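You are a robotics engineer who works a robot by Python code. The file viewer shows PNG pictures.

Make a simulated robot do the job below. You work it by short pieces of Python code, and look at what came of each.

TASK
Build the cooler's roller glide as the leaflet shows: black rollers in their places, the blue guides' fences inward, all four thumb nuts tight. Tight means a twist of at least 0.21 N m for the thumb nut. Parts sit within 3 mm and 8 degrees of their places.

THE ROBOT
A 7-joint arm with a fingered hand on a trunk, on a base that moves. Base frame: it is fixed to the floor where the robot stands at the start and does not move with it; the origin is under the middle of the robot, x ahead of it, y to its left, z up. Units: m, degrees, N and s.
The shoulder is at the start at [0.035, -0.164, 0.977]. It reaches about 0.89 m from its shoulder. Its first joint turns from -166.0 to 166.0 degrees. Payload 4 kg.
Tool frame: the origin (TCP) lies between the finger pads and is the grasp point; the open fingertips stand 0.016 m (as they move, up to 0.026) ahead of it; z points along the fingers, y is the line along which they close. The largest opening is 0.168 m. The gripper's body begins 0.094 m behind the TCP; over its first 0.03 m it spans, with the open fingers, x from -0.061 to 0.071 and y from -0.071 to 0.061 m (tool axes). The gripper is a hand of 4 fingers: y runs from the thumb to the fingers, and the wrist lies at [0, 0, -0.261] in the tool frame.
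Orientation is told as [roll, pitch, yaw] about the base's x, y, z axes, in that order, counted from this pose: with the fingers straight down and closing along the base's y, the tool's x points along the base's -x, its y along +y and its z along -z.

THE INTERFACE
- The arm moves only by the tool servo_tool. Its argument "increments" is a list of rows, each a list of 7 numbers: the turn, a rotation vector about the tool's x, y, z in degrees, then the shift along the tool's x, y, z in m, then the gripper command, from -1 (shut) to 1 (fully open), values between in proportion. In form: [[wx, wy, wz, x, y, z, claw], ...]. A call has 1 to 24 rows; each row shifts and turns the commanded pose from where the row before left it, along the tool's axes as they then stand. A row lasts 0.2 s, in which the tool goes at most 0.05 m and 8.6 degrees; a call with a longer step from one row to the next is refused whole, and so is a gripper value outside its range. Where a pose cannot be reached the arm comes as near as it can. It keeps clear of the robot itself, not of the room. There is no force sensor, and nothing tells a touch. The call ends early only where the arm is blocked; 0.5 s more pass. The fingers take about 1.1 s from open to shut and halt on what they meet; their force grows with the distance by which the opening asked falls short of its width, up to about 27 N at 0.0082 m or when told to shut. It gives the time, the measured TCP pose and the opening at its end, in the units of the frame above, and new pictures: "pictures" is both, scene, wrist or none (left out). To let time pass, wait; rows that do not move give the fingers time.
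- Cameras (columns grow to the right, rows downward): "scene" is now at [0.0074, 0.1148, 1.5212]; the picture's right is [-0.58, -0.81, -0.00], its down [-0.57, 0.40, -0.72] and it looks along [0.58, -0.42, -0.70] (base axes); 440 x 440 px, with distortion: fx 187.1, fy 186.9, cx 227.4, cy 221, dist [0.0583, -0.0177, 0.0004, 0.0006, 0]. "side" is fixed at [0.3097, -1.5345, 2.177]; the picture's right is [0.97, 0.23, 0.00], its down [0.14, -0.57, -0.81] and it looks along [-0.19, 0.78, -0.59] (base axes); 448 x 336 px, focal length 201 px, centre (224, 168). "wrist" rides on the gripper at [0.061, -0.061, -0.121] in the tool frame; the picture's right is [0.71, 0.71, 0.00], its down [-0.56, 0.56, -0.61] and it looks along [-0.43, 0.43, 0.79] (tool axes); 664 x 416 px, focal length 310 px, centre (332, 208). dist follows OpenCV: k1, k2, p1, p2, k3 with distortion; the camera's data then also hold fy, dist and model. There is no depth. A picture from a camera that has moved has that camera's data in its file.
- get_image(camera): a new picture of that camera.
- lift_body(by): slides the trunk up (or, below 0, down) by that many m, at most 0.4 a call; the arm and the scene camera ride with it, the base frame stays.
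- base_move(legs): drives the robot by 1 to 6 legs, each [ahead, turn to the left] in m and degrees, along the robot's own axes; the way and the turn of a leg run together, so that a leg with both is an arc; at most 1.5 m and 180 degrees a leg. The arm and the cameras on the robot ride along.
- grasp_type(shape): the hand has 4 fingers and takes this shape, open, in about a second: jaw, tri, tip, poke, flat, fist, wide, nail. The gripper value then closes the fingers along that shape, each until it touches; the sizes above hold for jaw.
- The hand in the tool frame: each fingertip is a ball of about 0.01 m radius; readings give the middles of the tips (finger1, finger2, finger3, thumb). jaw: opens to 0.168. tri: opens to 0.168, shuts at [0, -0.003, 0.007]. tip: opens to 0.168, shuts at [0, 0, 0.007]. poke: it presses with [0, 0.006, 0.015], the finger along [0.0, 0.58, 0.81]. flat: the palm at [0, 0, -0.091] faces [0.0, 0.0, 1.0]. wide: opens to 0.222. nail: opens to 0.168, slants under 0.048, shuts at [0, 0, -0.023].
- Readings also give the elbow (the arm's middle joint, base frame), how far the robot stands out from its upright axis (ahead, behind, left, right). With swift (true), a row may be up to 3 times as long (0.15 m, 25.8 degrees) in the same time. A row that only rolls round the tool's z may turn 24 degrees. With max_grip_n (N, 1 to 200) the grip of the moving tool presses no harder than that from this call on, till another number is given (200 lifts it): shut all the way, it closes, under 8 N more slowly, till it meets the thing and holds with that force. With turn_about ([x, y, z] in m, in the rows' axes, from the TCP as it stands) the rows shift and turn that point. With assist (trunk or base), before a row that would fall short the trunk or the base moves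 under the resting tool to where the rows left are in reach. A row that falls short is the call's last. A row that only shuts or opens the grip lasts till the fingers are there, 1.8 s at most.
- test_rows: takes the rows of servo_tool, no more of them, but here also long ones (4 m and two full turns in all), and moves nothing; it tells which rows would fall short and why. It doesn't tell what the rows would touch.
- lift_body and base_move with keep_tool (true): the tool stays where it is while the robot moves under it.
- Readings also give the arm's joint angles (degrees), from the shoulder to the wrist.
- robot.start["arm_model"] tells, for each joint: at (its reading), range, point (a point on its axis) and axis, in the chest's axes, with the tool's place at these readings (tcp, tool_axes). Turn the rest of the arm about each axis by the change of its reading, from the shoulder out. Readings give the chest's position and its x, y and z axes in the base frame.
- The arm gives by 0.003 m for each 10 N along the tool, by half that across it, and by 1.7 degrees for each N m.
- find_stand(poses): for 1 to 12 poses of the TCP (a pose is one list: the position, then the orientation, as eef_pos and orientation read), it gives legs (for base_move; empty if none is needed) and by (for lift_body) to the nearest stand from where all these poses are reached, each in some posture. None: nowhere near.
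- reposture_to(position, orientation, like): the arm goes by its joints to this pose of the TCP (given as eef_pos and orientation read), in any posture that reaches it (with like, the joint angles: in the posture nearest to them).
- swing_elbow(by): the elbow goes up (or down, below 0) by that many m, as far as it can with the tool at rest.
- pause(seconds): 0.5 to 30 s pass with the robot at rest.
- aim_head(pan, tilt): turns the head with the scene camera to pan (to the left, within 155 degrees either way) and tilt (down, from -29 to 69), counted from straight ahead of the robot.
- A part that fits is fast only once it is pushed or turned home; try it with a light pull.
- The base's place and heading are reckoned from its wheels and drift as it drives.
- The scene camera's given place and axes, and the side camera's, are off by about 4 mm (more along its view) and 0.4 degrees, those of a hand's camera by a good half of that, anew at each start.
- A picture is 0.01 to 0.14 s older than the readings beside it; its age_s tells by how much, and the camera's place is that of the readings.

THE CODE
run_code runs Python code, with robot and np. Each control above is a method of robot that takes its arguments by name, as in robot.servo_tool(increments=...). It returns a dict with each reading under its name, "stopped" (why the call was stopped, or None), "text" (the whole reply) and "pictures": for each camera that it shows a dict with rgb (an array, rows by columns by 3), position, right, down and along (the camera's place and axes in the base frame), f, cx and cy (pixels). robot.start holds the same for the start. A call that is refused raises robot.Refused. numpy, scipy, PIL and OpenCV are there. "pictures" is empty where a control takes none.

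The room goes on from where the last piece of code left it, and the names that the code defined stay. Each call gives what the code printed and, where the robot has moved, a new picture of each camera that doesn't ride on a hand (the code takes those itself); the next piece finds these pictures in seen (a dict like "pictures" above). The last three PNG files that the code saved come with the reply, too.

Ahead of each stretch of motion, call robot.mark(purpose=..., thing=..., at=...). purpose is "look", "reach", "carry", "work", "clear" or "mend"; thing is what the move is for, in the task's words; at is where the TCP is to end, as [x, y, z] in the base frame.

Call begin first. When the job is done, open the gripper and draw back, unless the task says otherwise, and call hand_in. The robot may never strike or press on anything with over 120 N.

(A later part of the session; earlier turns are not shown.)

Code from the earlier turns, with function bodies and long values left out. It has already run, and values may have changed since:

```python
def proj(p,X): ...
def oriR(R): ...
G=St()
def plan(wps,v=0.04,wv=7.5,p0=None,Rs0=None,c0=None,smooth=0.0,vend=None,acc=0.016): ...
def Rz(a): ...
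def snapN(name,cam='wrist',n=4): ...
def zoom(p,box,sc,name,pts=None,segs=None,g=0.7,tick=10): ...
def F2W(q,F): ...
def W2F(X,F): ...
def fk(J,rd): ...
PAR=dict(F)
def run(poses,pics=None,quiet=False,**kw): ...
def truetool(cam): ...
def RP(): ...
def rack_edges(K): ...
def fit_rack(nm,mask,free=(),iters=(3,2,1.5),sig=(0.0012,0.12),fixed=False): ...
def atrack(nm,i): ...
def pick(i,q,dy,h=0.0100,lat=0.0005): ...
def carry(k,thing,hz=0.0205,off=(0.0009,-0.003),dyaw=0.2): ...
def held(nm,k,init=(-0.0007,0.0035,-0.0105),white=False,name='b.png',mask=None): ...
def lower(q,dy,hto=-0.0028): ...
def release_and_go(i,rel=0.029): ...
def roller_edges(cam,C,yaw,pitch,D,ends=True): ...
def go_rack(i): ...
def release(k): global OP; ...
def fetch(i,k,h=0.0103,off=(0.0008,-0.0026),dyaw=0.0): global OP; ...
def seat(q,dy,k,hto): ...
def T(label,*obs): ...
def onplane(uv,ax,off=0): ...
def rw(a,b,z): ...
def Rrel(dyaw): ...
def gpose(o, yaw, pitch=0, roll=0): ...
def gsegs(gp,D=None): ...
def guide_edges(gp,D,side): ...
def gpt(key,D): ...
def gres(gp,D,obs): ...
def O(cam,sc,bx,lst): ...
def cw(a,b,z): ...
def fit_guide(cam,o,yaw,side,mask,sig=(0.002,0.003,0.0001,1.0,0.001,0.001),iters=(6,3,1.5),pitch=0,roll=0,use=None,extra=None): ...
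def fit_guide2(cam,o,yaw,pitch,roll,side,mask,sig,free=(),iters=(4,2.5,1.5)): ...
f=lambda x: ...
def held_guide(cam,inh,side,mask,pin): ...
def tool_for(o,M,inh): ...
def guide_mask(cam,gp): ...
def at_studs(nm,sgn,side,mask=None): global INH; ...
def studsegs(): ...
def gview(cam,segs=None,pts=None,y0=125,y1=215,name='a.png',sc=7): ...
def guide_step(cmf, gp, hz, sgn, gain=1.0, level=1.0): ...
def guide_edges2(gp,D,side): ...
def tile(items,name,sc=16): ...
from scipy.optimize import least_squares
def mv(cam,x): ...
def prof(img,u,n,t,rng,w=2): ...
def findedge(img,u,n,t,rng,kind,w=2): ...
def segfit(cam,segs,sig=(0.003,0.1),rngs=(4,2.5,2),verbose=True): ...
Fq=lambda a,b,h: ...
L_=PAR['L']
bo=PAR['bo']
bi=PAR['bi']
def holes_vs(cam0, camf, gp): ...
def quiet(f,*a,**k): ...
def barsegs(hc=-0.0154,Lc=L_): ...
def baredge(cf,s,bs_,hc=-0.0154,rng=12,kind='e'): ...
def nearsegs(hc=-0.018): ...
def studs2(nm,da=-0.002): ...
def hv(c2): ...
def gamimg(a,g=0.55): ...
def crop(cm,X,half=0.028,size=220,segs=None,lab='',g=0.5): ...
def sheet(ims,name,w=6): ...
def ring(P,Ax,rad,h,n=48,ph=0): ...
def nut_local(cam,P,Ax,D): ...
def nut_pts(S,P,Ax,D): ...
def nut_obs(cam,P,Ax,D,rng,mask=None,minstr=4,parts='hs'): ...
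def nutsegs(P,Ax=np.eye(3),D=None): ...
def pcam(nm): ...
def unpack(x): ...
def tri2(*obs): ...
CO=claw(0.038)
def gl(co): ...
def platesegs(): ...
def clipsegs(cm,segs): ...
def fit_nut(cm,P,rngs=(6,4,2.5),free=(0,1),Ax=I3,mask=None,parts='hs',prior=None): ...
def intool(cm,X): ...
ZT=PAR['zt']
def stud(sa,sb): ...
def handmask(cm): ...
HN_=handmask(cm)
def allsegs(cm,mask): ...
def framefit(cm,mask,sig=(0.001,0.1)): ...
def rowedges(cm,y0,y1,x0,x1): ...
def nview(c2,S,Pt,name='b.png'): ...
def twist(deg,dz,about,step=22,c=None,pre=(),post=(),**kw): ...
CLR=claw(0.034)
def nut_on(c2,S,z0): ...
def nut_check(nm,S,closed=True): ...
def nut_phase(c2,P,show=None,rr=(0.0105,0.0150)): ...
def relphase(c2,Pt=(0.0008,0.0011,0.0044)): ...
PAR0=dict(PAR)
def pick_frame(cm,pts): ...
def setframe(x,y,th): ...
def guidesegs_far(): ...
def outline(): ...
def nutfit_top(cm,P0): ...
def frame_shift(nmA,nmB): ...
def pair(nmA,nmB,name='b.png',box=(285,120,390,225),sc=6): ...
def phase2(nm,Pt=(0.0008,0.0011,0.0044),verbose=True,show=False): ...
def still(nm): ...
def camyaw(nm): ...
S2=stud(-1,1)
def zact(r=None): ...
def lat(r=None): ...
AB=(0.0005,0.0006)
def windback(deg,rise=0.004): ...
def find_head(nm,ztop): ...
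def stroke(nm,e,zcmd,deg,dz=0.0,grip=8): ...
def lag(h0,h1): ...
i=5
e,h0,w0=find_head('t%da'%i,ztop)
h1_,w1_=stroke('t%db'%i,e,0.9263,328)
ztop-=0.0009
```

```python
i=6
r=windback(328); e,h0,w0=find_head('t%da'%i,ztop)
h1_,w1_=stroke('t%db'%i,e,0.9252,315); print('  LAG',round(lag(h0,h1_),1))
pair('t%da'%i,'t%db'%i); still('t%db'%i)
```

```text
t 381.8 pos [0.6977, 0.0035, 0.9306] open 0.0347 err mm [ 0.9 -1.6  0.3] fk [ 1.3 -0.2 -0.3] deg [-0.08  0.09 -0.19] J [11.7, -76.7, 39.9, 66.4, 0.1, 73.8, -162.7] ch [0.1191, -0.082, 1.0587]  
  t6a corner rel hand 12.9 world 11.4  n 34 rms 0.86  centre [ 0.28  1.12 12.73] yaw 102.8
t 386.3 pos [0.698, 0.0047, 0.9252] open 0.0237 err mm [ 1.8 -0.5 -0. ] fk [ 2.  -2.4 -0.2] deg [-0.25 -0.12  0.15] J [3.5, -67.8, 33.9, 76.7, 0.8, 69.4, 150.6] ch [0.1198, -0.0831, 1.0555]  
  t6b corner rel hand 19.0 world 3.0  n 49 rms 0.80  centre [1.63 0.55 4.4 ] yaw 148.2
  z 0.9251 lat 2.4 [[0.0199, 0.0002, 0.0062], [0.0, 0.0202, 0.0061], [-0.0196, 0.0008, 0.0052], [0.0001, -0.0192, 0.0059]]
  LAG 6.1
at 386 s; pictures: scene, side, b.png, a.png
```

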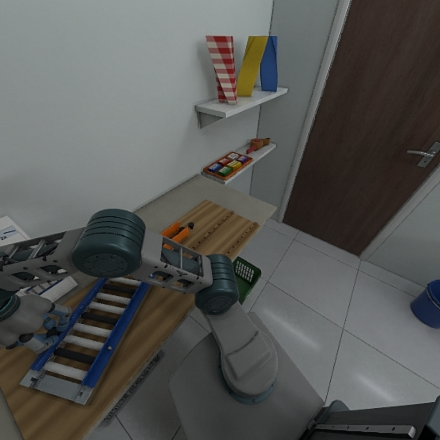

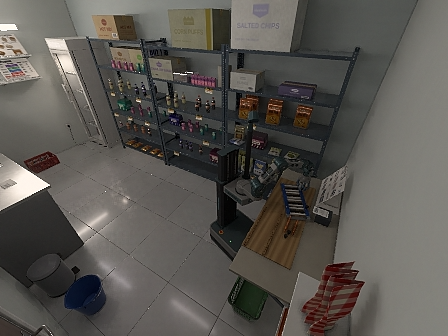

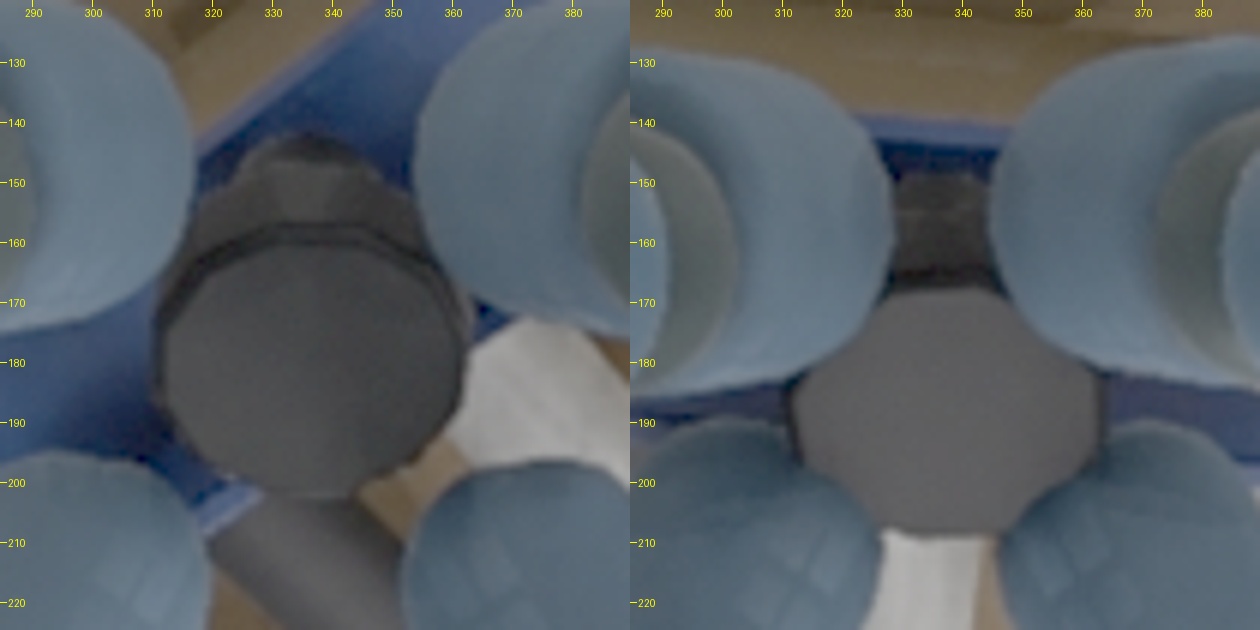

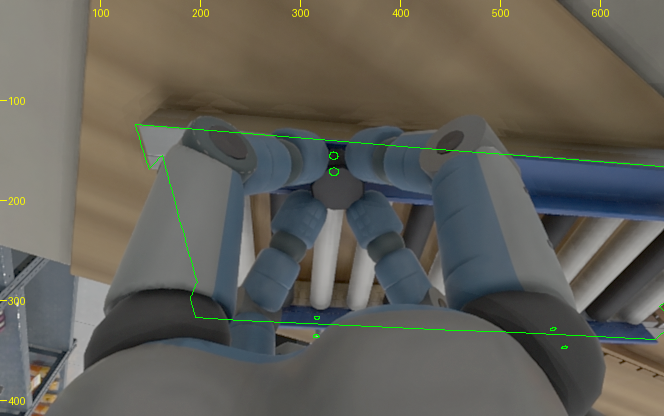

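```python
def simdrag(x0,th0,handle,path,cc=0.145):
    x=np.array(x0,float); th=th0
    for d in np.diff(path,axis=0):
        r_=np.array([[np.cos(th),-np.sin(th)],[np.sin(th),np.cos(th)]])@handle; j=np.array([-r_[1],r_[0]])
        F=np.linalg.solve(np.eye(2)+np.outer(j,j)/cc**2,d); x=x+F; th+=j@F/cc**2
    return x,th
def w2old(X): return np.ravel(W2F(np.r_[X[:2],ZT],PAR0))[:2]
x0=w2old([PAR['x'],PAR['y']]); th0=np.radians(PAR['th']-PAR0['th']); hd=np.array([-0.1125,0.083]); st=w2old(S2); print(x0,st)
def corners(x,th): 
    Rm=np.array([[np.cos(th),-np.sin(th)],[np.sin(th),np.cos(th)]]); return np.round([(x+Rm@q)*1e3 for q in ((-L_,bo),(L_,bo),(L_,-bo),(0.1125,0.083))]).astype(int).tolist()
for end in ((-0.1125,0.083),(-0.1125,0.070),(-0.125,0.070),(-0.125,0.060),(-0.135,0.075)):
  for cc in (0.125,0.16):
    x,th=simdrag(x0,th0,hd,np.linspace(st,end,40),cc); print(end,cc,np.round(x*1e3),round(np.degrees(th),1),corners(x,th))
```

```text
[ 0.0513 -0.0361] [-0.0854 -0.0068]
(-0.1125, 0.083) 0.125 [10. 15.] 7.4 [[-222, 78], [218, 136], [242, -48], [111, 112]]
(-0.1125, 0.083) 0.16 [14. 23.] 10.8 [[-222, 72], [215, 155], [249, -26], [109, 125]]
(-0.1125, 0.07) 0.125 [13.  8.] 9.9 [[-222, 60], [216, 137], [248, -45], [109, 109]]
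(-0.1125, 0.07) 0.16 [16. 14.] 12.9 [[-222, 55], [212, 154], [253, -27], [107, 120]]
(-0.125, 0.07) 0.125 [1. 9.] 10.8 [[-235, 59], [202, 142], [237, -40], [96, 112]]
(-0.125, 0.07) 0.16 [ 4. 15.] 13.5 [[-234, 54], [198, 157], [242, -23], [94, 122]]
(-0.125, 0.06) 0.125 [3. 4.] 12.7 [[-234, 45], [200, 143], [240, -38], [95, 109]]
(-0.125, 0.06) 0.16 [5. 9.] 15.0 [[-233, 41], [196, 156], [244, -23], [92, 118]]
(-0.135, 0.075) 0.125 [-9. 14.] 10.5 [[-245, 64], [193, 145], [226, -37], [86, 116]]
(-0.135, 0.075) 0.16 [-6. 20.] 13.2 [[-244, 59], [189, 161], [231, -19], [84, 126]]
at 386 s; pictures: none, as the robot has not moved
```

```python
r=twist(-57,0.0,AB,step=22,c=CLR,pre=[[0,0,0,0,0,-0.003,CLR]],post=[[0,0,0,0,0,0.003,CLR],[0,0,0,0,0,0.0018,CLR]])
e,h0,w0=find_head('t7a',0.9175); print(np.round(e*1e3,2),zact()); pair('s23','t7a')
```

```text
t 388.2 pos [0.6969, 0.0051, 0.9238] open 0.0344 err mm [1.3 0.3 0.4] fk [2.3 0.6 0.1] deg [ 0.05  0.05 -0.21] J [5.5, -69.9, 35.3, 74.6, -0.2, 70.1, 95.0] ch [0.1201, -0.0821, 1.0548]  
  t7a corner rel hand 17.1 world 27.4  n 23 rms 0.86  centre [-0.04  1.2   6.22] yaw -155.2
[-0.04  1.2   6.22] 0.9236302005070163
at 388 s; pictures: scene, side, b.png
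```

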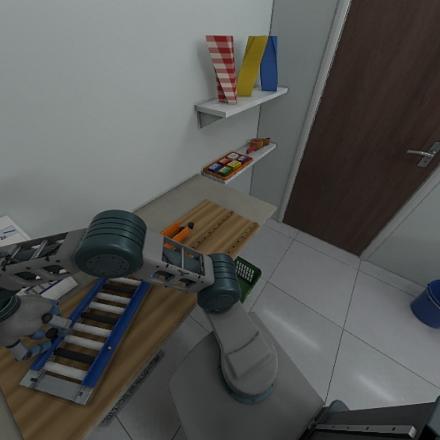

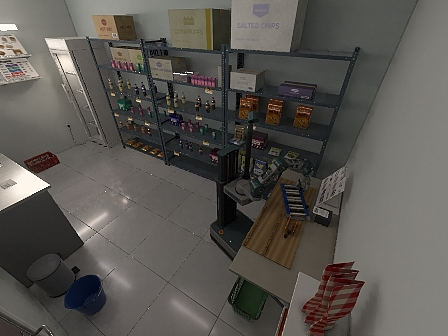

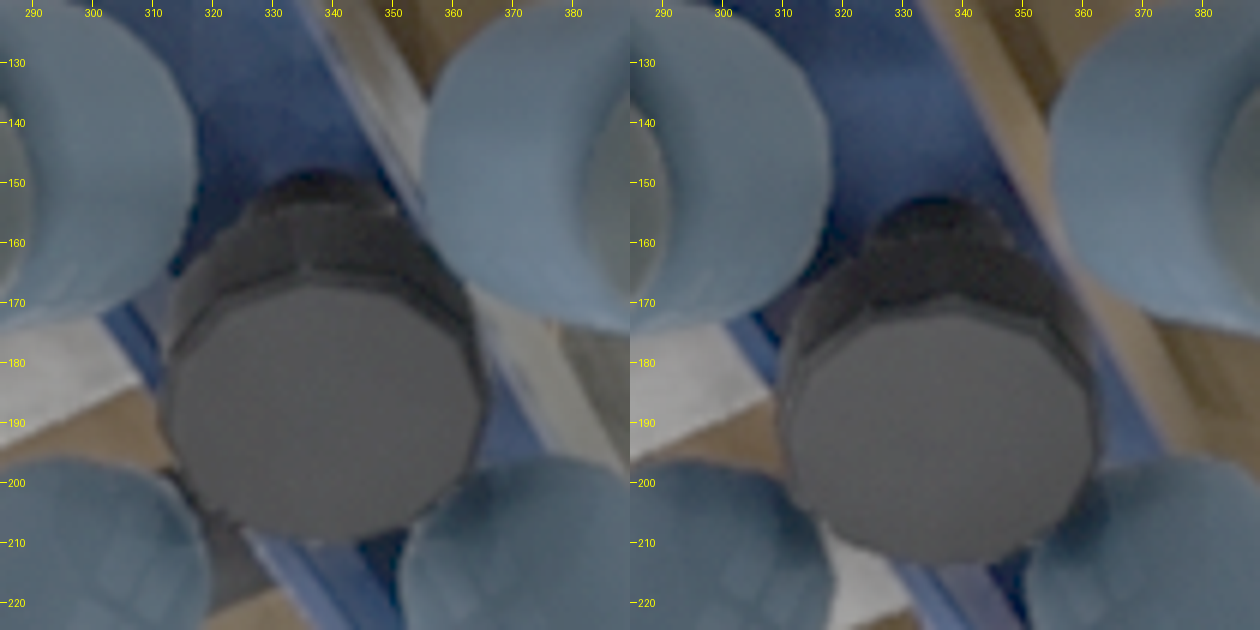

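```python
r=twist(10,0.0,AB,step=4,c=-1,pre=[[0,0,0,-0.0012,0.0010,0.0010,CLR],[0,0,0,0,0,0,-1]],max_grip_n=20)
snapN('t7b',n=4); print(r['fingertips'],zact()); phase2('t7b'); pair('t7a','t7b'); still('t7b'); print(np.round(camyaw('t7b'),2),oriR(G.R)[2])
```

```text
t 389.9 pos [0.6965, 0.0027, 0.9213] open 0.0238 err mm [ 1.5 -0.8 -1.1] fk [ 2.2  0.2 -1.1] deg [ 0.13 -0.02  0.49] J [5.4, -69.6, 34.9, 75.7, -0.3, 69.3, 104.2] ch [0.1201, -0.0821, 1.0548]  
[[0.0191, 0.0002, 0.0066], [0.0007, 0.0205, 0.0064], [-0.0198, 0.0, 0.0062], [-0.0005, -0.0189, 0.0057]] 0.9213122553641038
  t7b corner rel hand 3.4 world 4.3  n 39 rms 1.34  centre [-0.44  2.06  4.4 ] yaw -164.5
[-164.53 -164.4  -164.51] -164.99999999999994
at 390 s; pictures: scene, side, b.png, a.png
```

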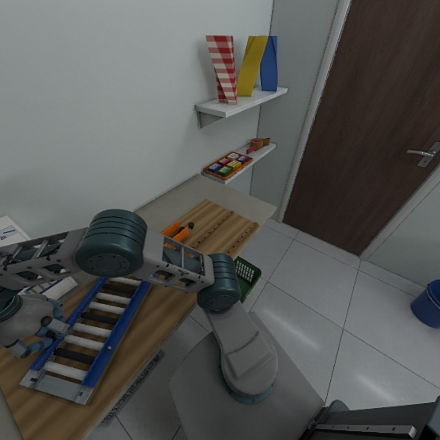

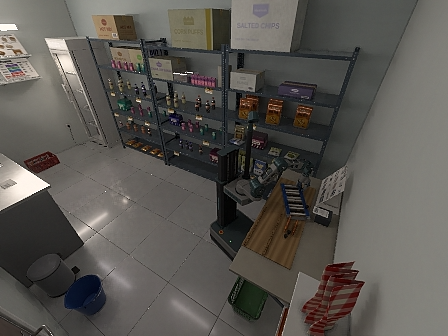

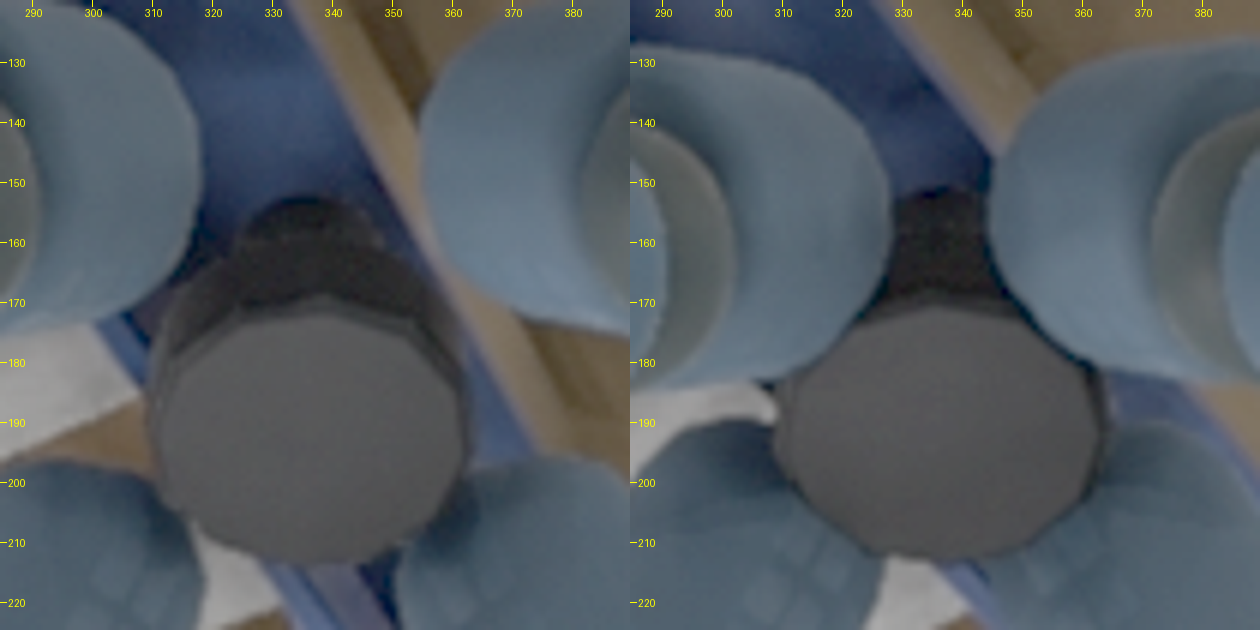

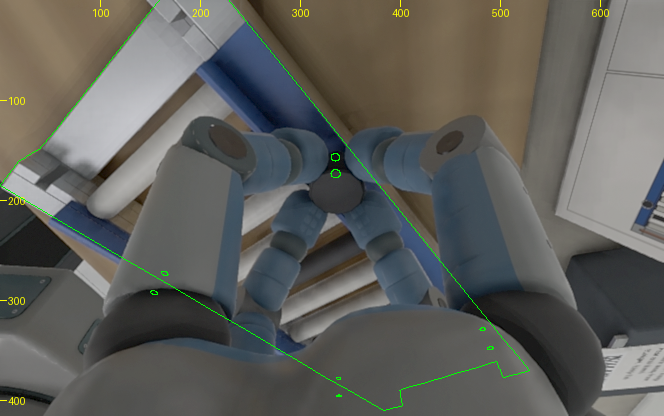

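```python
def oldF(a,b,h=0): return np.ravel(F2W(np.array([a,b,h]),PAR0))
dv=oldF(-0.116,0.081)-oldF(*st); dv[2]=0; pc=G.p.copy(); Rc=G.R.copy(); print(dv)
pE=pc+dv; RE=Rz(-22)@Rc
print(oriR(RE))
robot.mark(purpose='mend',thing='frame',at=[float(v) for v in pE])
ps=plan([(pc+dv*0.45,Rz(-10)@Rc,-1)],v=0.008,wv=3,acc=0.003)
r=run(ps)
snapN('d1',n=3); print(r['fingertips'],lat(),zact()); phase2('d1')
def guess(f,cc=0.14):
    x,th=simdrag(x0,th0,hd,np.linspace(st,st+f*(np.array([-0.116,0.081])-st),30),cc); X=oldF(*x); setframe(X[0],X[1],PAR0['th']+np.degrees(th))
guess(0.45); cm=pcam('d1'); zoom(cm,(0,0,664,416),2,'a.png',segs=clipsegs(cm,outline()),g=0.6,tick=50)
```

```text
[0.0929 0.0047 0.    ]
[  0.   0. 173.]
t 392.1 pos [0.7341, 0.0025, 0.9206] open 0.0235 err mm [-2.7 -3.1 -1.8] fk [-2.4 -3.5 -2.1] deg [-0.08  0.58  0.27] J [-0.8, -60.1, 40.1, 67.2, -0.6, 73.3, 111.4] ch [0.1189, -0.0827, 1.054]  
[[0.0194, 0.0, 0.0055], [0.0007, 0.0205, 0.0064], [-0.0198, 0.0, 0.0062], [-0.0005, -0.0189, 0.0057]] 0.00415800380587681 0.9204281846575234
  d1 corner rel hand 25.7 world 15.9  n 21 rms 1.18  centre [0.14 1.04 4.41] yaw -174.8
at 392 s; pictures: scene, side, a.png
```

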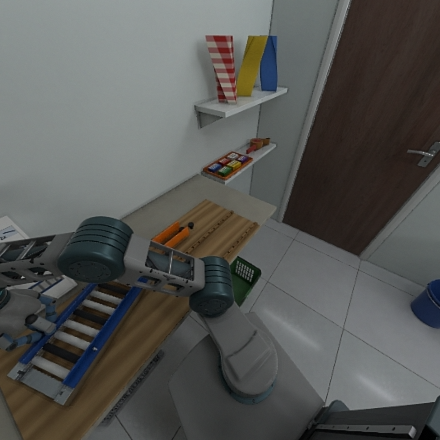

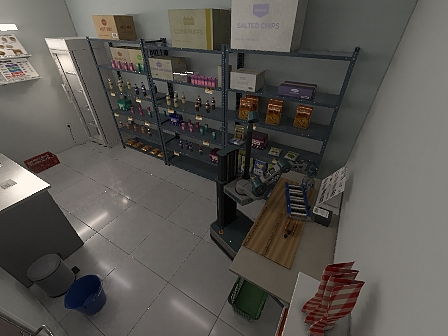

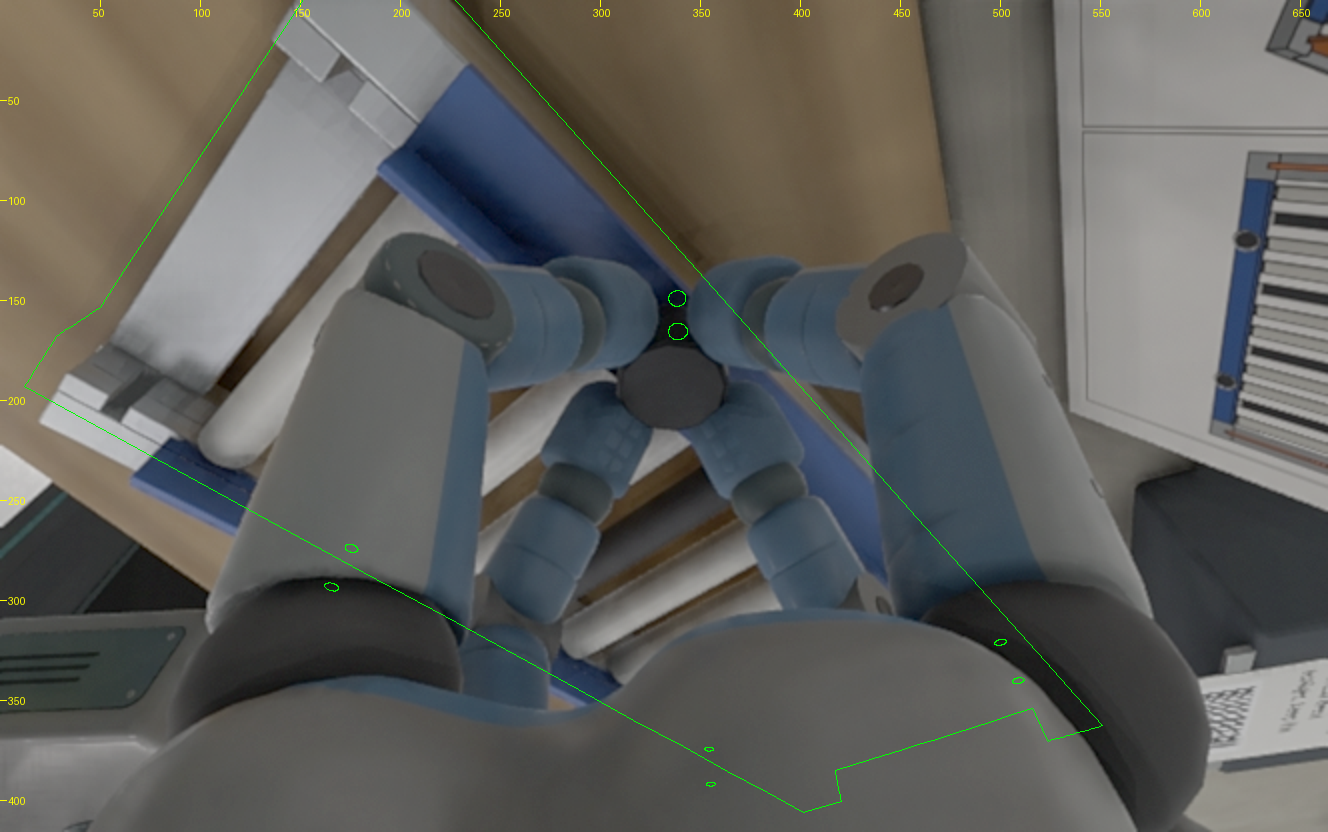

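```python
xf=pick_frame(cm,[((-L_,-bo,0),(19.5,210)),((-L_,-bi,0),(33,187)),((-L_,bi,0),(136,17.5)),((-0.1125,0.083,0.033),(335,192))]); setframe(*xf)
def refit(cm,mask,sig=(0.004,1.0)):
    """move PAR so that the frame fits this picture (camera taken as it is)"""
    for it in range(2):
        S=allsegs(cm,mask); img=np.asarray(cm['rgb'],float); obs=[]
        for A,B,n,kind,wt in S:
            X=(A+B)/2; u=np.ravel(proj(cm,X[None])); t=np.ravel(proj(cm,B[None]))-u; t/=np.linalg.norm(t); nn=np.array([-t[1],t[0]])
            e=findedge(img,u,nn,t,(4,2)[it],'e',w=1)
            if e is not None and e[1]>1: obs.append((np.ravel(W2F(X,PAR)),u+e[0]*nn,nn))
        Q=np.array([o[0] for o in obs]);U=np.array([o[1] for o in obs]);N=np.array([o[2] for o in obs]); x_0=np.array([PAR['x'],PAR['y'],PAR['th']])
        def rs(x):
            P_=dict(PAR); P_.update(x=x[0],y=x[1],th=x[2]); return np.r_[((proj(cm,np.array([np.ravel(F2W(q,P_)) for q in Q]))-U)*N).sum(1)/0.5,(x-x_0)/[sig[0],sig[0],sig[1]]]
        s_=least_squares(rs,x_0,loss='soft_l1',x_scale=[1e-3,1e-3,0.2]); setframe(*s_.x)
    where(); print('  n',len(obs),'mad px',round(float(np.median(np.abs(s_.fun[:-3])))*0.5,2))
def where():
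    x=w2old([PAR['x'],PAR['y']]); th=np.radians(PAR['th']-PAR0['th']); print('  frame off its first place',np.round(x*1e3,1),'deg',round(np.degrees(th),2),'FL,FR,NR corners, FR stud',corners(x,th))
refit(cm,HN_); print(corners(x0,th0))
zoom(cm,(0,0,664,416),2,'a.png',segs=clipsegs(cm,outline()),g=0.6,tick=50)
sd_=robot.get_image(camera='side')['pictures']['side']; zoom(sd_,(260,165,350,255),10,'b.png',g=0.6)
```

```text
[ 0.6558 -0.1136  2.4469] [ 1.5 -2.5  2.6 -3.7 -1.9  2.  -1.1  0.2]
  frame off its first place [ 39.  -15.2] deg 18.68 FL,FR,NR corners, FR stud [[-201, 1], [220, 144], [279, -32], [119, 99]]
  n 15 mad px 0.18
[[-189, -43], [216, 140], [292, -29], [120, 86]]
at 392 s; pictures: a.png, b.png
```

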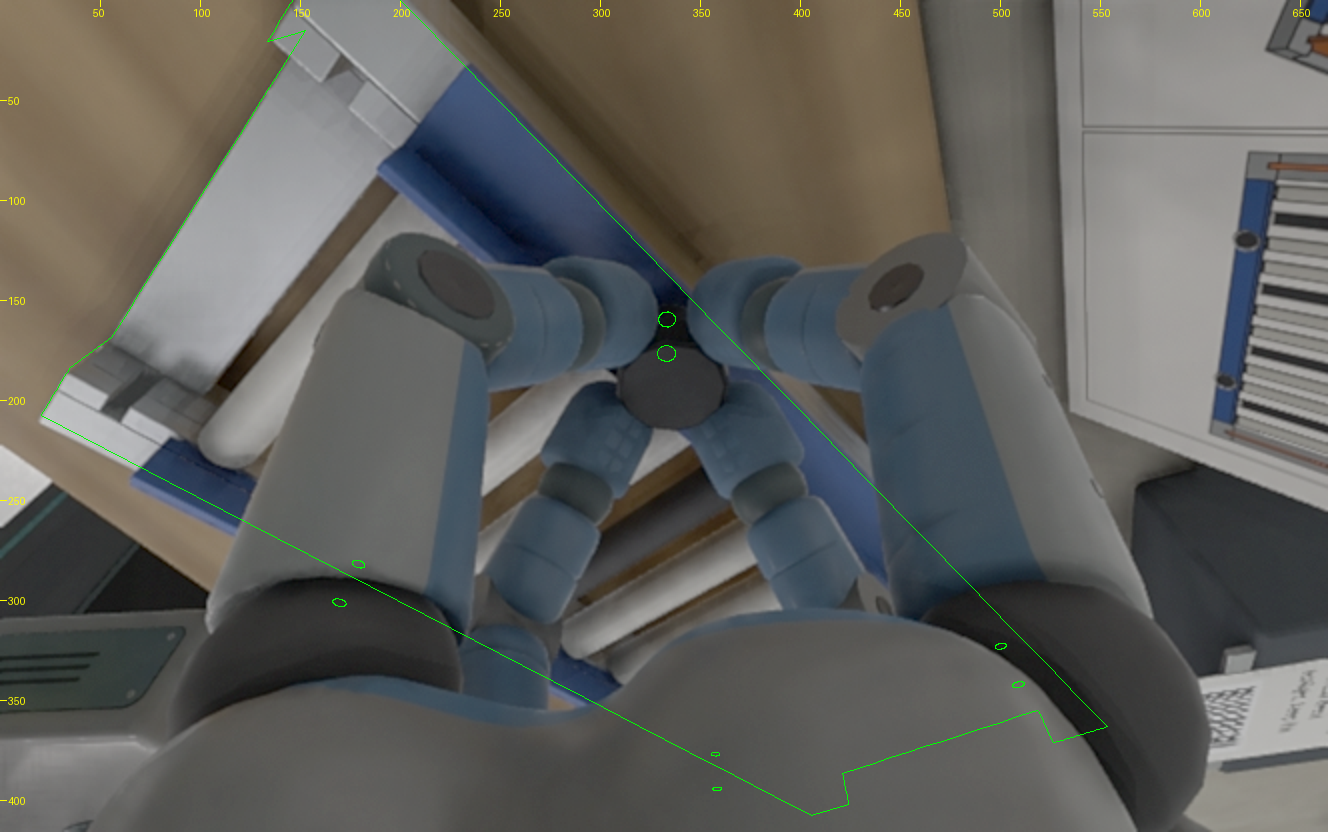

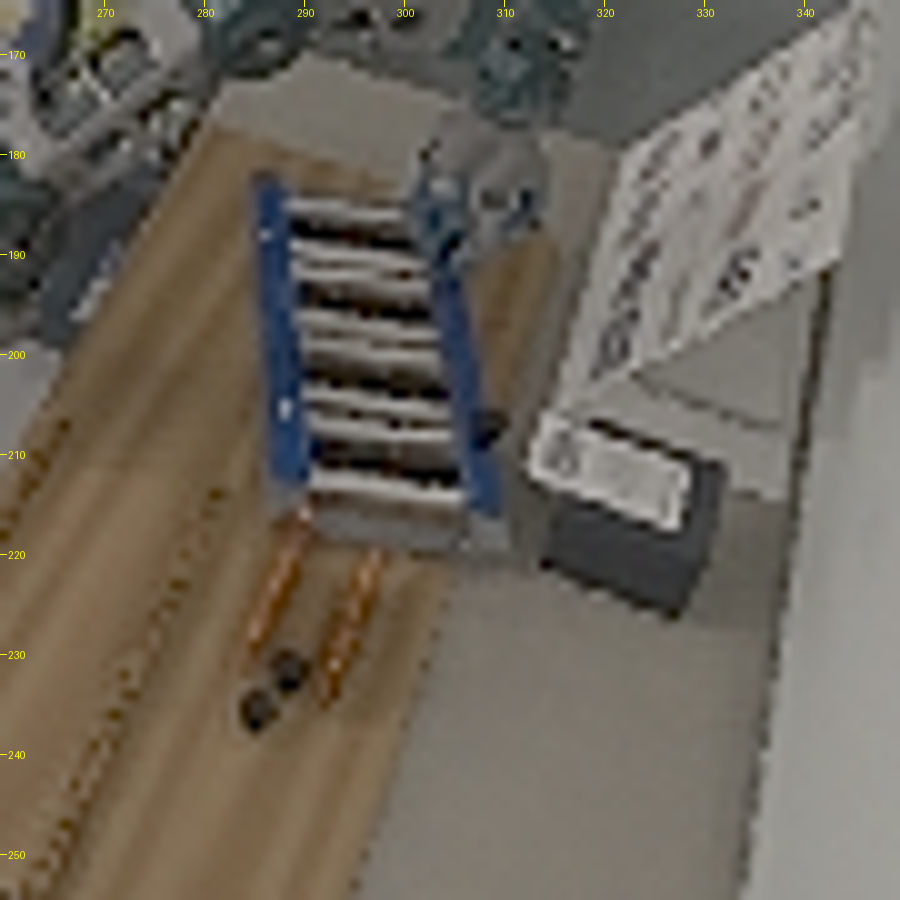

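```python
now=w2old(stud(-1,1)); goal=np.array([-0.114,0.097]); d2=oldF(*goal)-oldF(*now); d2[2]=0
act=0.5*(np.array(r['eef_pos'])+fk(r['joint angles'],r)[0]); lagv=np.r_[(G.p-act)[:2]+[0.0015,-0.0003],0]; print(now,d2,lagv)
pc=G.p.copy(); Rc=G.R.copy(); pE=pc+d2+[0,0,0.0008]; RE=Rz(-12)@Rc
robot.mark(purpose='mend',thing='frame',at=[float(v) for v in pE-lagv])
ps=plan([(pE,RE,-1)],v=0.009,wv=3,acc=0.003)+[(pE,RE,-1),(pE-lagv*0.5,RE,-1),(pE-lagv*0.9,RE,-1)]
r=run(ps)
snapN('d2',n=3); print(r['fingertips'],lat(),zact()); phase2('d2')
x,th=simdrag(w2old([PAR['x'],PAR['y']]),np.radians(PAR['th']-PAR0['th']),hd,np.linspace(now,goal,30),0.17); X=oldF(*x); setframe(X[0],X[1],PAR0['th']+np.degrees(th)); where()
cm=pcam('d2'); zoom(cm,(0,0,664,416),2,'a.png',segs=clipsegs(cm,outline()),g=0.6,tick=50)
```

```text
[-0.0941  0.0274] [ 0.0724 -0.0005  0.    ] [0.004 0.003 0.   ]
t 395.2 pos [0.8074, 0.0008, 0.9221] open 0.0223 err mm [ 1.8 -1.5 -1.1] fk [ 0.8 -2.2 -1. ] deg [ 0.15 -0.03  0.02] J [-12.8, -42.2, 51.2, 47.7, -0.9, 81.0, 118.1] ch [0.1196, -0.0838, 1.0555]  
[[0.017, 0.0, 0.0047], [0.0005, 0.0193, 0.005], [-0.0186, 0.0, 0.0048], [-0.0002, -0.017, 0.0051]] 0.002272604388140403 0.9221276327918164
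  d2 corner rel hand 11.5 world 19.9  n 20 rms 0.53  centre [-2.37  2.93  4.4 ] yaw 173.0
  frame off its first place [10.5 33.2] deg 9.29 FL,FR,NR corners, FR stud [[-224, 89], [215, 160], [245, -22], [108, 133]]
at 395 s; pictures: scene, side, a.png
```

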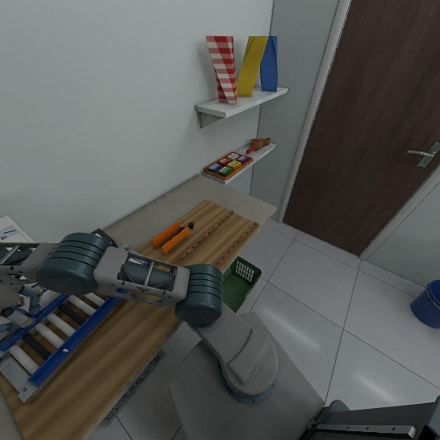

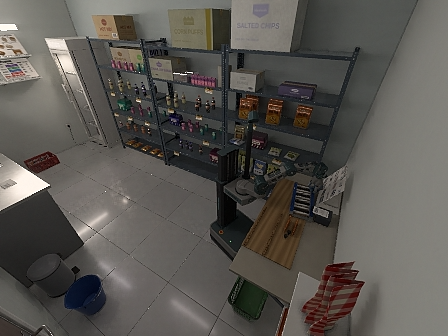

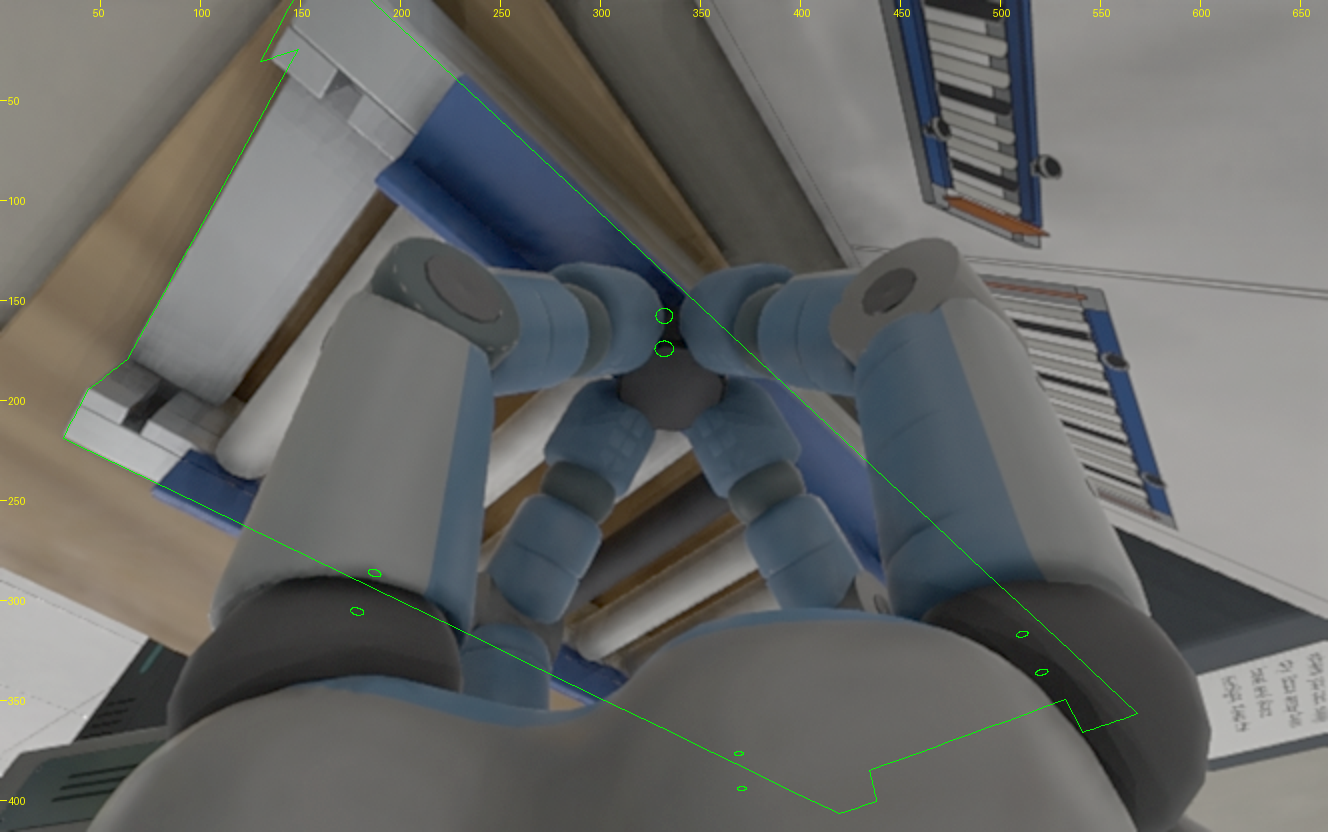

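```python
xf=pick_frame(cm,[((-L_,-bo,0),(31,218.5)),((-L_,-bi,0),(43.5,196)),((-L_,bi,0),(134.5,29)),((-L_,bi,-0.018),(147,26))]); setframe(*xf); refit(cm,HN_)
c2,Xs,U=segfit(cm,allsegs(cm,HN_),sig=(0.01,3),rngs=(3,2,2)); print(np.round(intool(c2,stud(-1,1))*1e3,1),np.round(intool(cm,stud(-1,1))*1e3,1))
zoom(cm,(0,0,260,260),4,'a.png',segs=clipsegs(cm,outline()),g=0.6,tick=20); pair('d1','d2')
sd_=robot.get_image(camera='side')['pictures']['side']; zoom(sd_,(260,165,350,255),10,'c.png',g=0.6)
```

```text
[ 0.7088 -0.0999 -7.2555] [ 0.2  0.1  0.6 -1.6 -3.2  1.8  2.9 -1.1]
  frame off its first place [11.1 31.7] deg 8.66 FL,FR,NR corners, FR stud [[-223, 90], [217, 157], [245, -26], [110, 131]]
  n 20 mad px 0.18
segfit d mm [-1.44  1.98 -1.13] deg [-0.44  0.1   0.02]  res [(np.int64(0), 1, 0.31), (np.int64(1), 1, 0.21), (np.int64(2), 1, 0.22), (np.int64(3), 1, 0.09), (np.int64(4), 1, -0.06), (np.int64(5), 1, -0.1), (np.int64(6), 1, -0.02), (np.int64(7), 1, -0.18), (np.int64(8), 1, -0.22), (np.int64(9), 1, -0.16), (np.int64(10), 1, 0.07), (np.int64(11), 1, 0.13), (np.int64(12), 1, 0.4), (np.int64(13), 1, -0.12), (np.int64(14), 1, 0.03), (np.int64(15), 1, 0.01), (np.int64(16), 1, -0.2), (np.int64(17), 1, 0.52), (np.int64(18), 1, 0.33), (np.int64(19), 1, 0.17), (np.int64(20), 1, -0.12), (np.int64(21), 1, 0.28), (np.int64(22), 1, -0.07), (np.int64(23), 1, -0.43)]
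[ 0.6  1.1 18.4] [-1.2  0.5 18.9]
at 395 s; pictures: a.png, b.png, c.png
```

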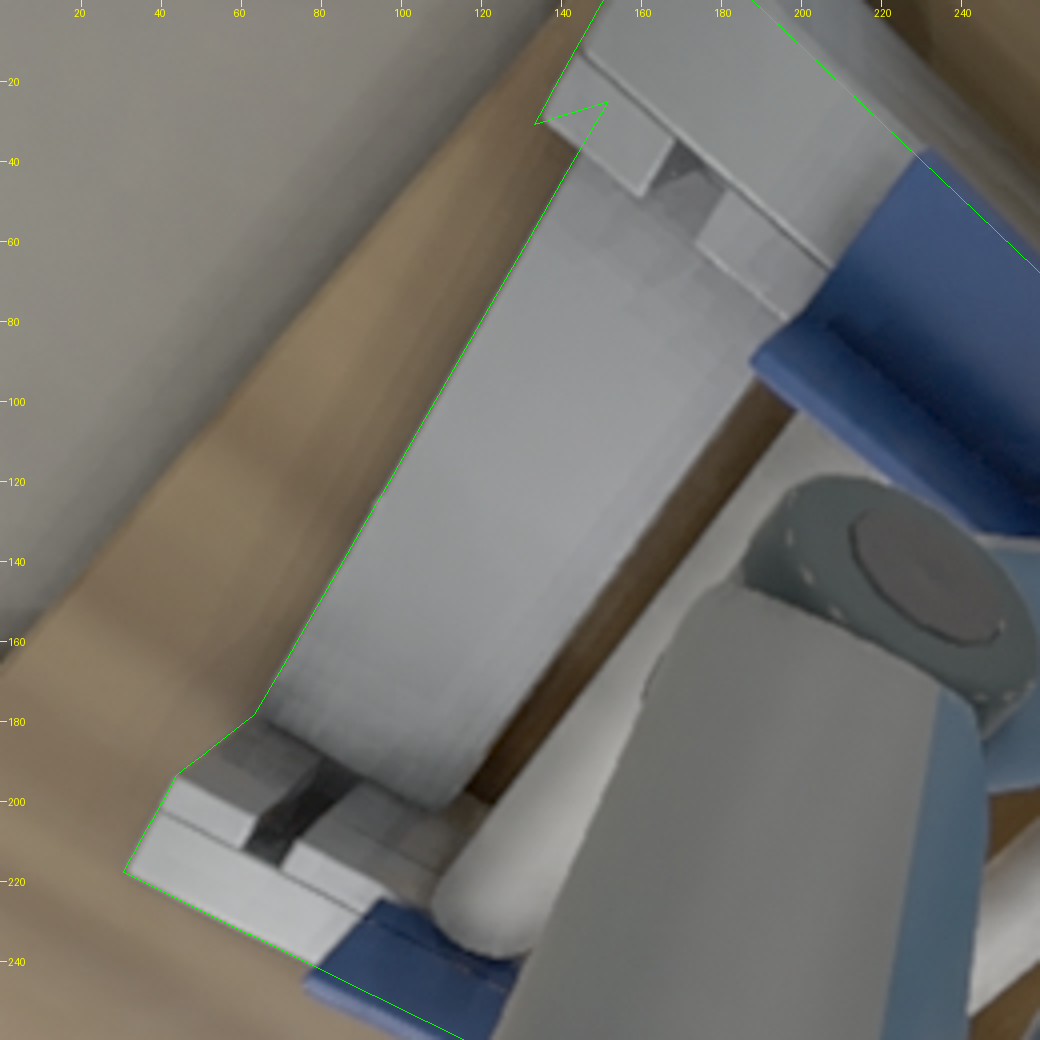

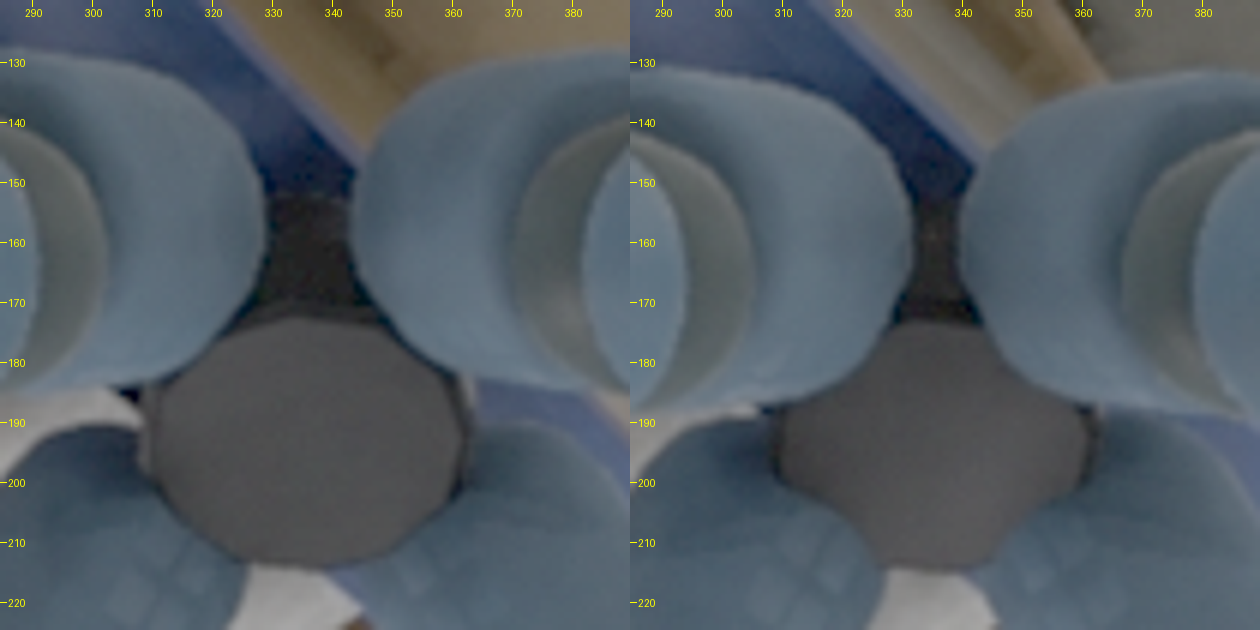

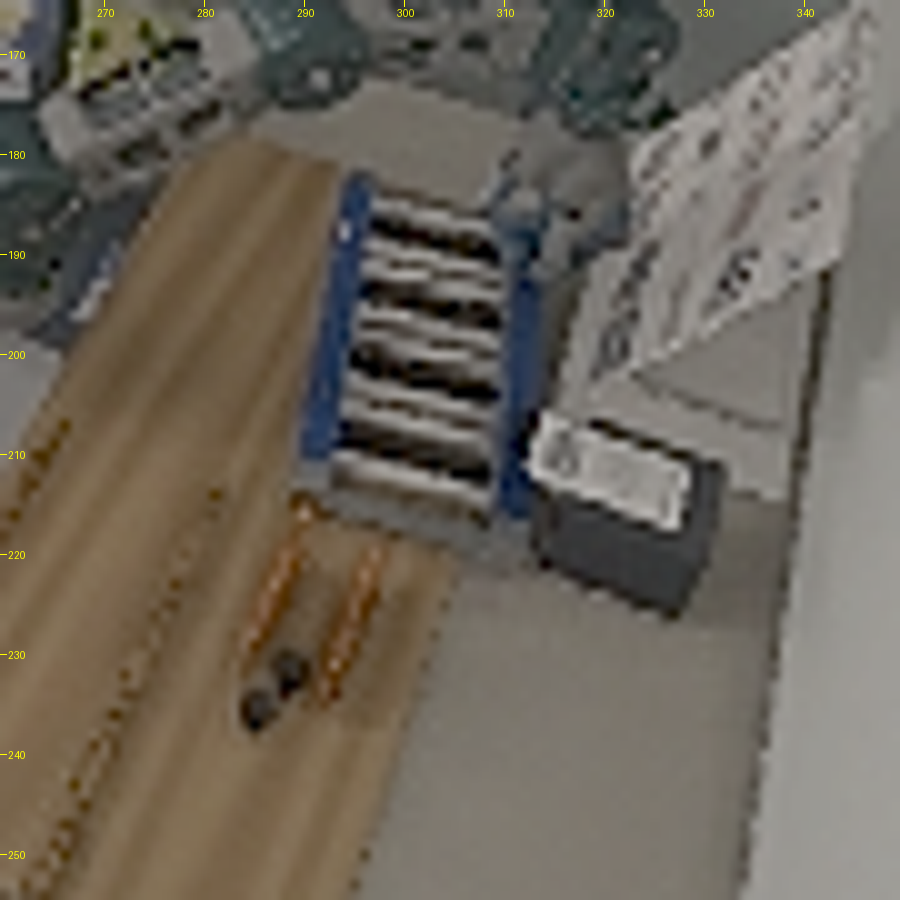

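```python
robot.mark(purpose='work',thing='thumb nut',at=[float(v) for v in G.p])
r=twist(13,0.0,AB,step=3.5,c=-1,max_grip_n=24)
snapN('t8',n=4); print(r['fingertips'],zact()); pair('d2','t8'); print(np.round(camyaw('t8'),2),oriR(G.R)[2])
```

```text
t 396.4 pos [0.8078, 0.0006, 0.9221] open 0.0224 err mm [ 2.1 -1.8 -1.1] fk [ 0.2 -2.5 -1.9] deg [0.11 0.36 1.18] J [-14.2, -40.4, 50.8, 48.6, -1.4, 80.9, 130.0] ch [0.1195, -0.084, 1.0555]  
[[0.0161, 0.0001, 0.0055], [0.0005, 0.0193, 0.005], [-0.0186, 0.0, 0.0048], [-0.0002, -0.017, 0.0051]] 0.9217055359459109
[161.06 161.1  161.18] 160.00000000000003
at 396 s; pictures: scene, side, b.png
```

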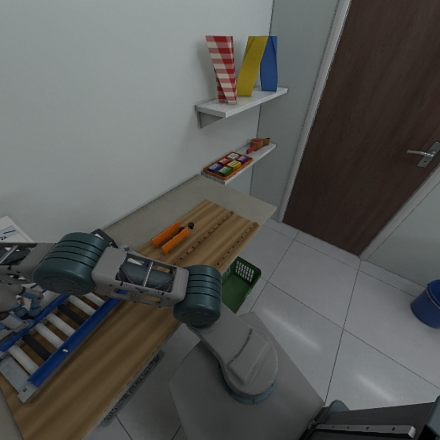

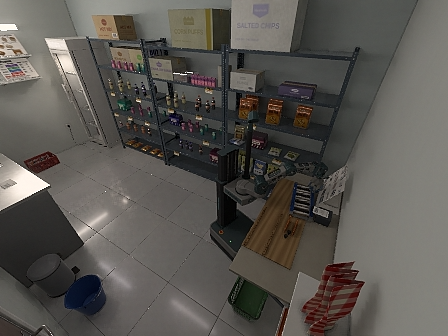

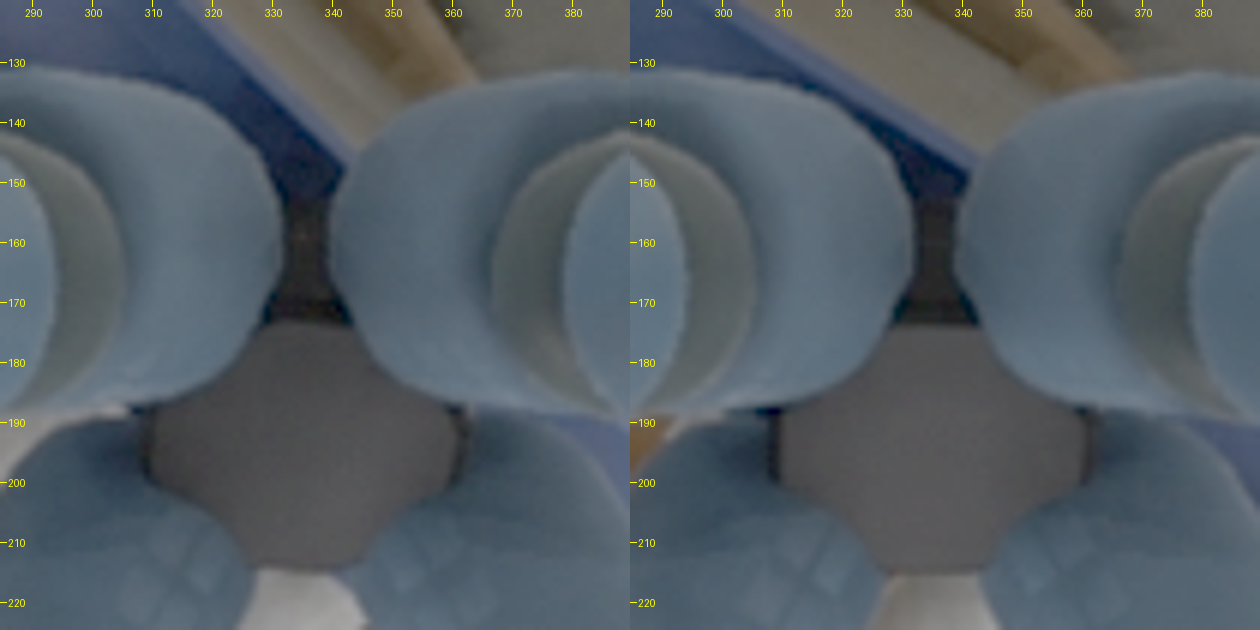

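```python
robot.mark(purpose='clear',thing='thumb nut',at=[float(v) for v in G.p+[0,0,0.03]])
r=run([(G.p.copy(),G.R.copy(),CO)])
snapN('t9',n=3); print(np.round(camyaw('t9'),2),oriR(G.R)[2]); pair('t8','t9')
def fingerballs(d):
    pts=[]
    for (r0,h0,q0),(r1,h1,q1) in (((d,0,9.5),(d+3,-2,10.5)),((d+3,-2,10.5),(d+12,13,11)),((d+12,13,11),(d+36,49,12))):
        for f in np.linspace(0,1,8): pts.append((r0+(r1-r0)*f,h0+(h1-h0)*f,q0+(q1-q0)*f))
    return np.array(pts)
def dbox(P,lo,hi): return np.linalg.norm(np.maximum(np.maximum(np.array(lo)-P,P-np.array(hi)),0),axis=1)
def dcyl(P,c,R,z1): return np.hypot(np.maximum(np.hypot(P[:,0]-c[0],P[:,1]-c[1])-R,0),np.maximum(P[:,2]-z1,0))
def clear(c,angs,d,others,ends=(158,159),zt_=885):
    F=fingerballs(d); best=[]
    for an in np.radians(angs):
        P=np.c_[c[0]+F[:,0]*np.cos(an),c[1]+F[:,0]*np.sin(an),zt_+F[:,1]]
        best.append([np.min(dbox(P,(11,144,858),(ends[0],149,912))-F[:,2]),np.min(dbox(P,(12,204,858),(ends[1],209,912))-F[:,2])]+[np.min(dcyl(P,o,13.4,887.2)-F[:,2]) for o in others])
    return np.round(np.min(best,0),1)
for th in range(0,90,6): print(th,clear((196.2,165.7),th+np.arange(4)*90,26,[(149.3,177)]),clear((196.2,165.7),th+np.arange(4)*90,24.5,[(149.3,177)]))
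print('B',[ (th,clear((149.3,177),[th,th+180],26,[]).tolist()) for th in (-20,-10,0,10,20)])
```

```text
t 397.6 pos [0.8086, 0.0008, 0.923] open 0.0385 err mm [ 2.9 -1.6 -0.2] fk [ 2.5 -1.8 -0.5] deg [ 0.18  0.08 -0.1 ] J [-14.5, -40.0, 50.8, 48.3, -1.3, 80.9, 131.1] ch [0.1197, -0.0838, 1.0555]  
[159.71 159.9  159.9 ] 160.00000000000003
0 [ 5.3 25.9 -5.6] [ 5.3 25.9 -4.5]
6 [ 0.3 21.1 -3.3] [ 0.5 21.1 -2.4]
12 [-4.6 16.1 -0.5] [-4.3 16.2  0.2]
18 [-9.1 11.   2.6] [-8.8 11.4  3.1]
24 [-11.3   6.2   5.9] [-11.3   6.6   6.2]
30 [-10.6   1.6   9.3] [-10.6   2.2   9.4]
36 [-6.2 -2.5  7.6] [-6.4 -1.6  7.8]
42 [-1.7 -5.8  4.2] [-1.8 -4.4  4.6]
48 [ 2.7 -5.1  1. ] [ 2.7 -3.9  1.6]
54 [ 7.1 -1.4 -2. ] [ 7.  -0.6 -1.2]
60 [11.2  2.5 -4.6] [11.2  3.2 -3.5]
66 [15.2  6.9 -6.5] [15.1  7.5 -5.3]
72 [17.  11.7 -7.5] [16.9 12.1 -6.3]
78 [13.5 16.7 -7.7] [13.4 17.1 -6.6]
84 [ 9.7 21.9 -7.1] [ 9.6 22.  -5.9]
B [(-20, [15.3, -0.8]), (-10, [19.4, 7.2]), (0, [16.6, 15.6]), (10, [8.2, 18.0]), (20, [0.1, 13.8])]
at 398 s; pictures: scene, side, b.png
```

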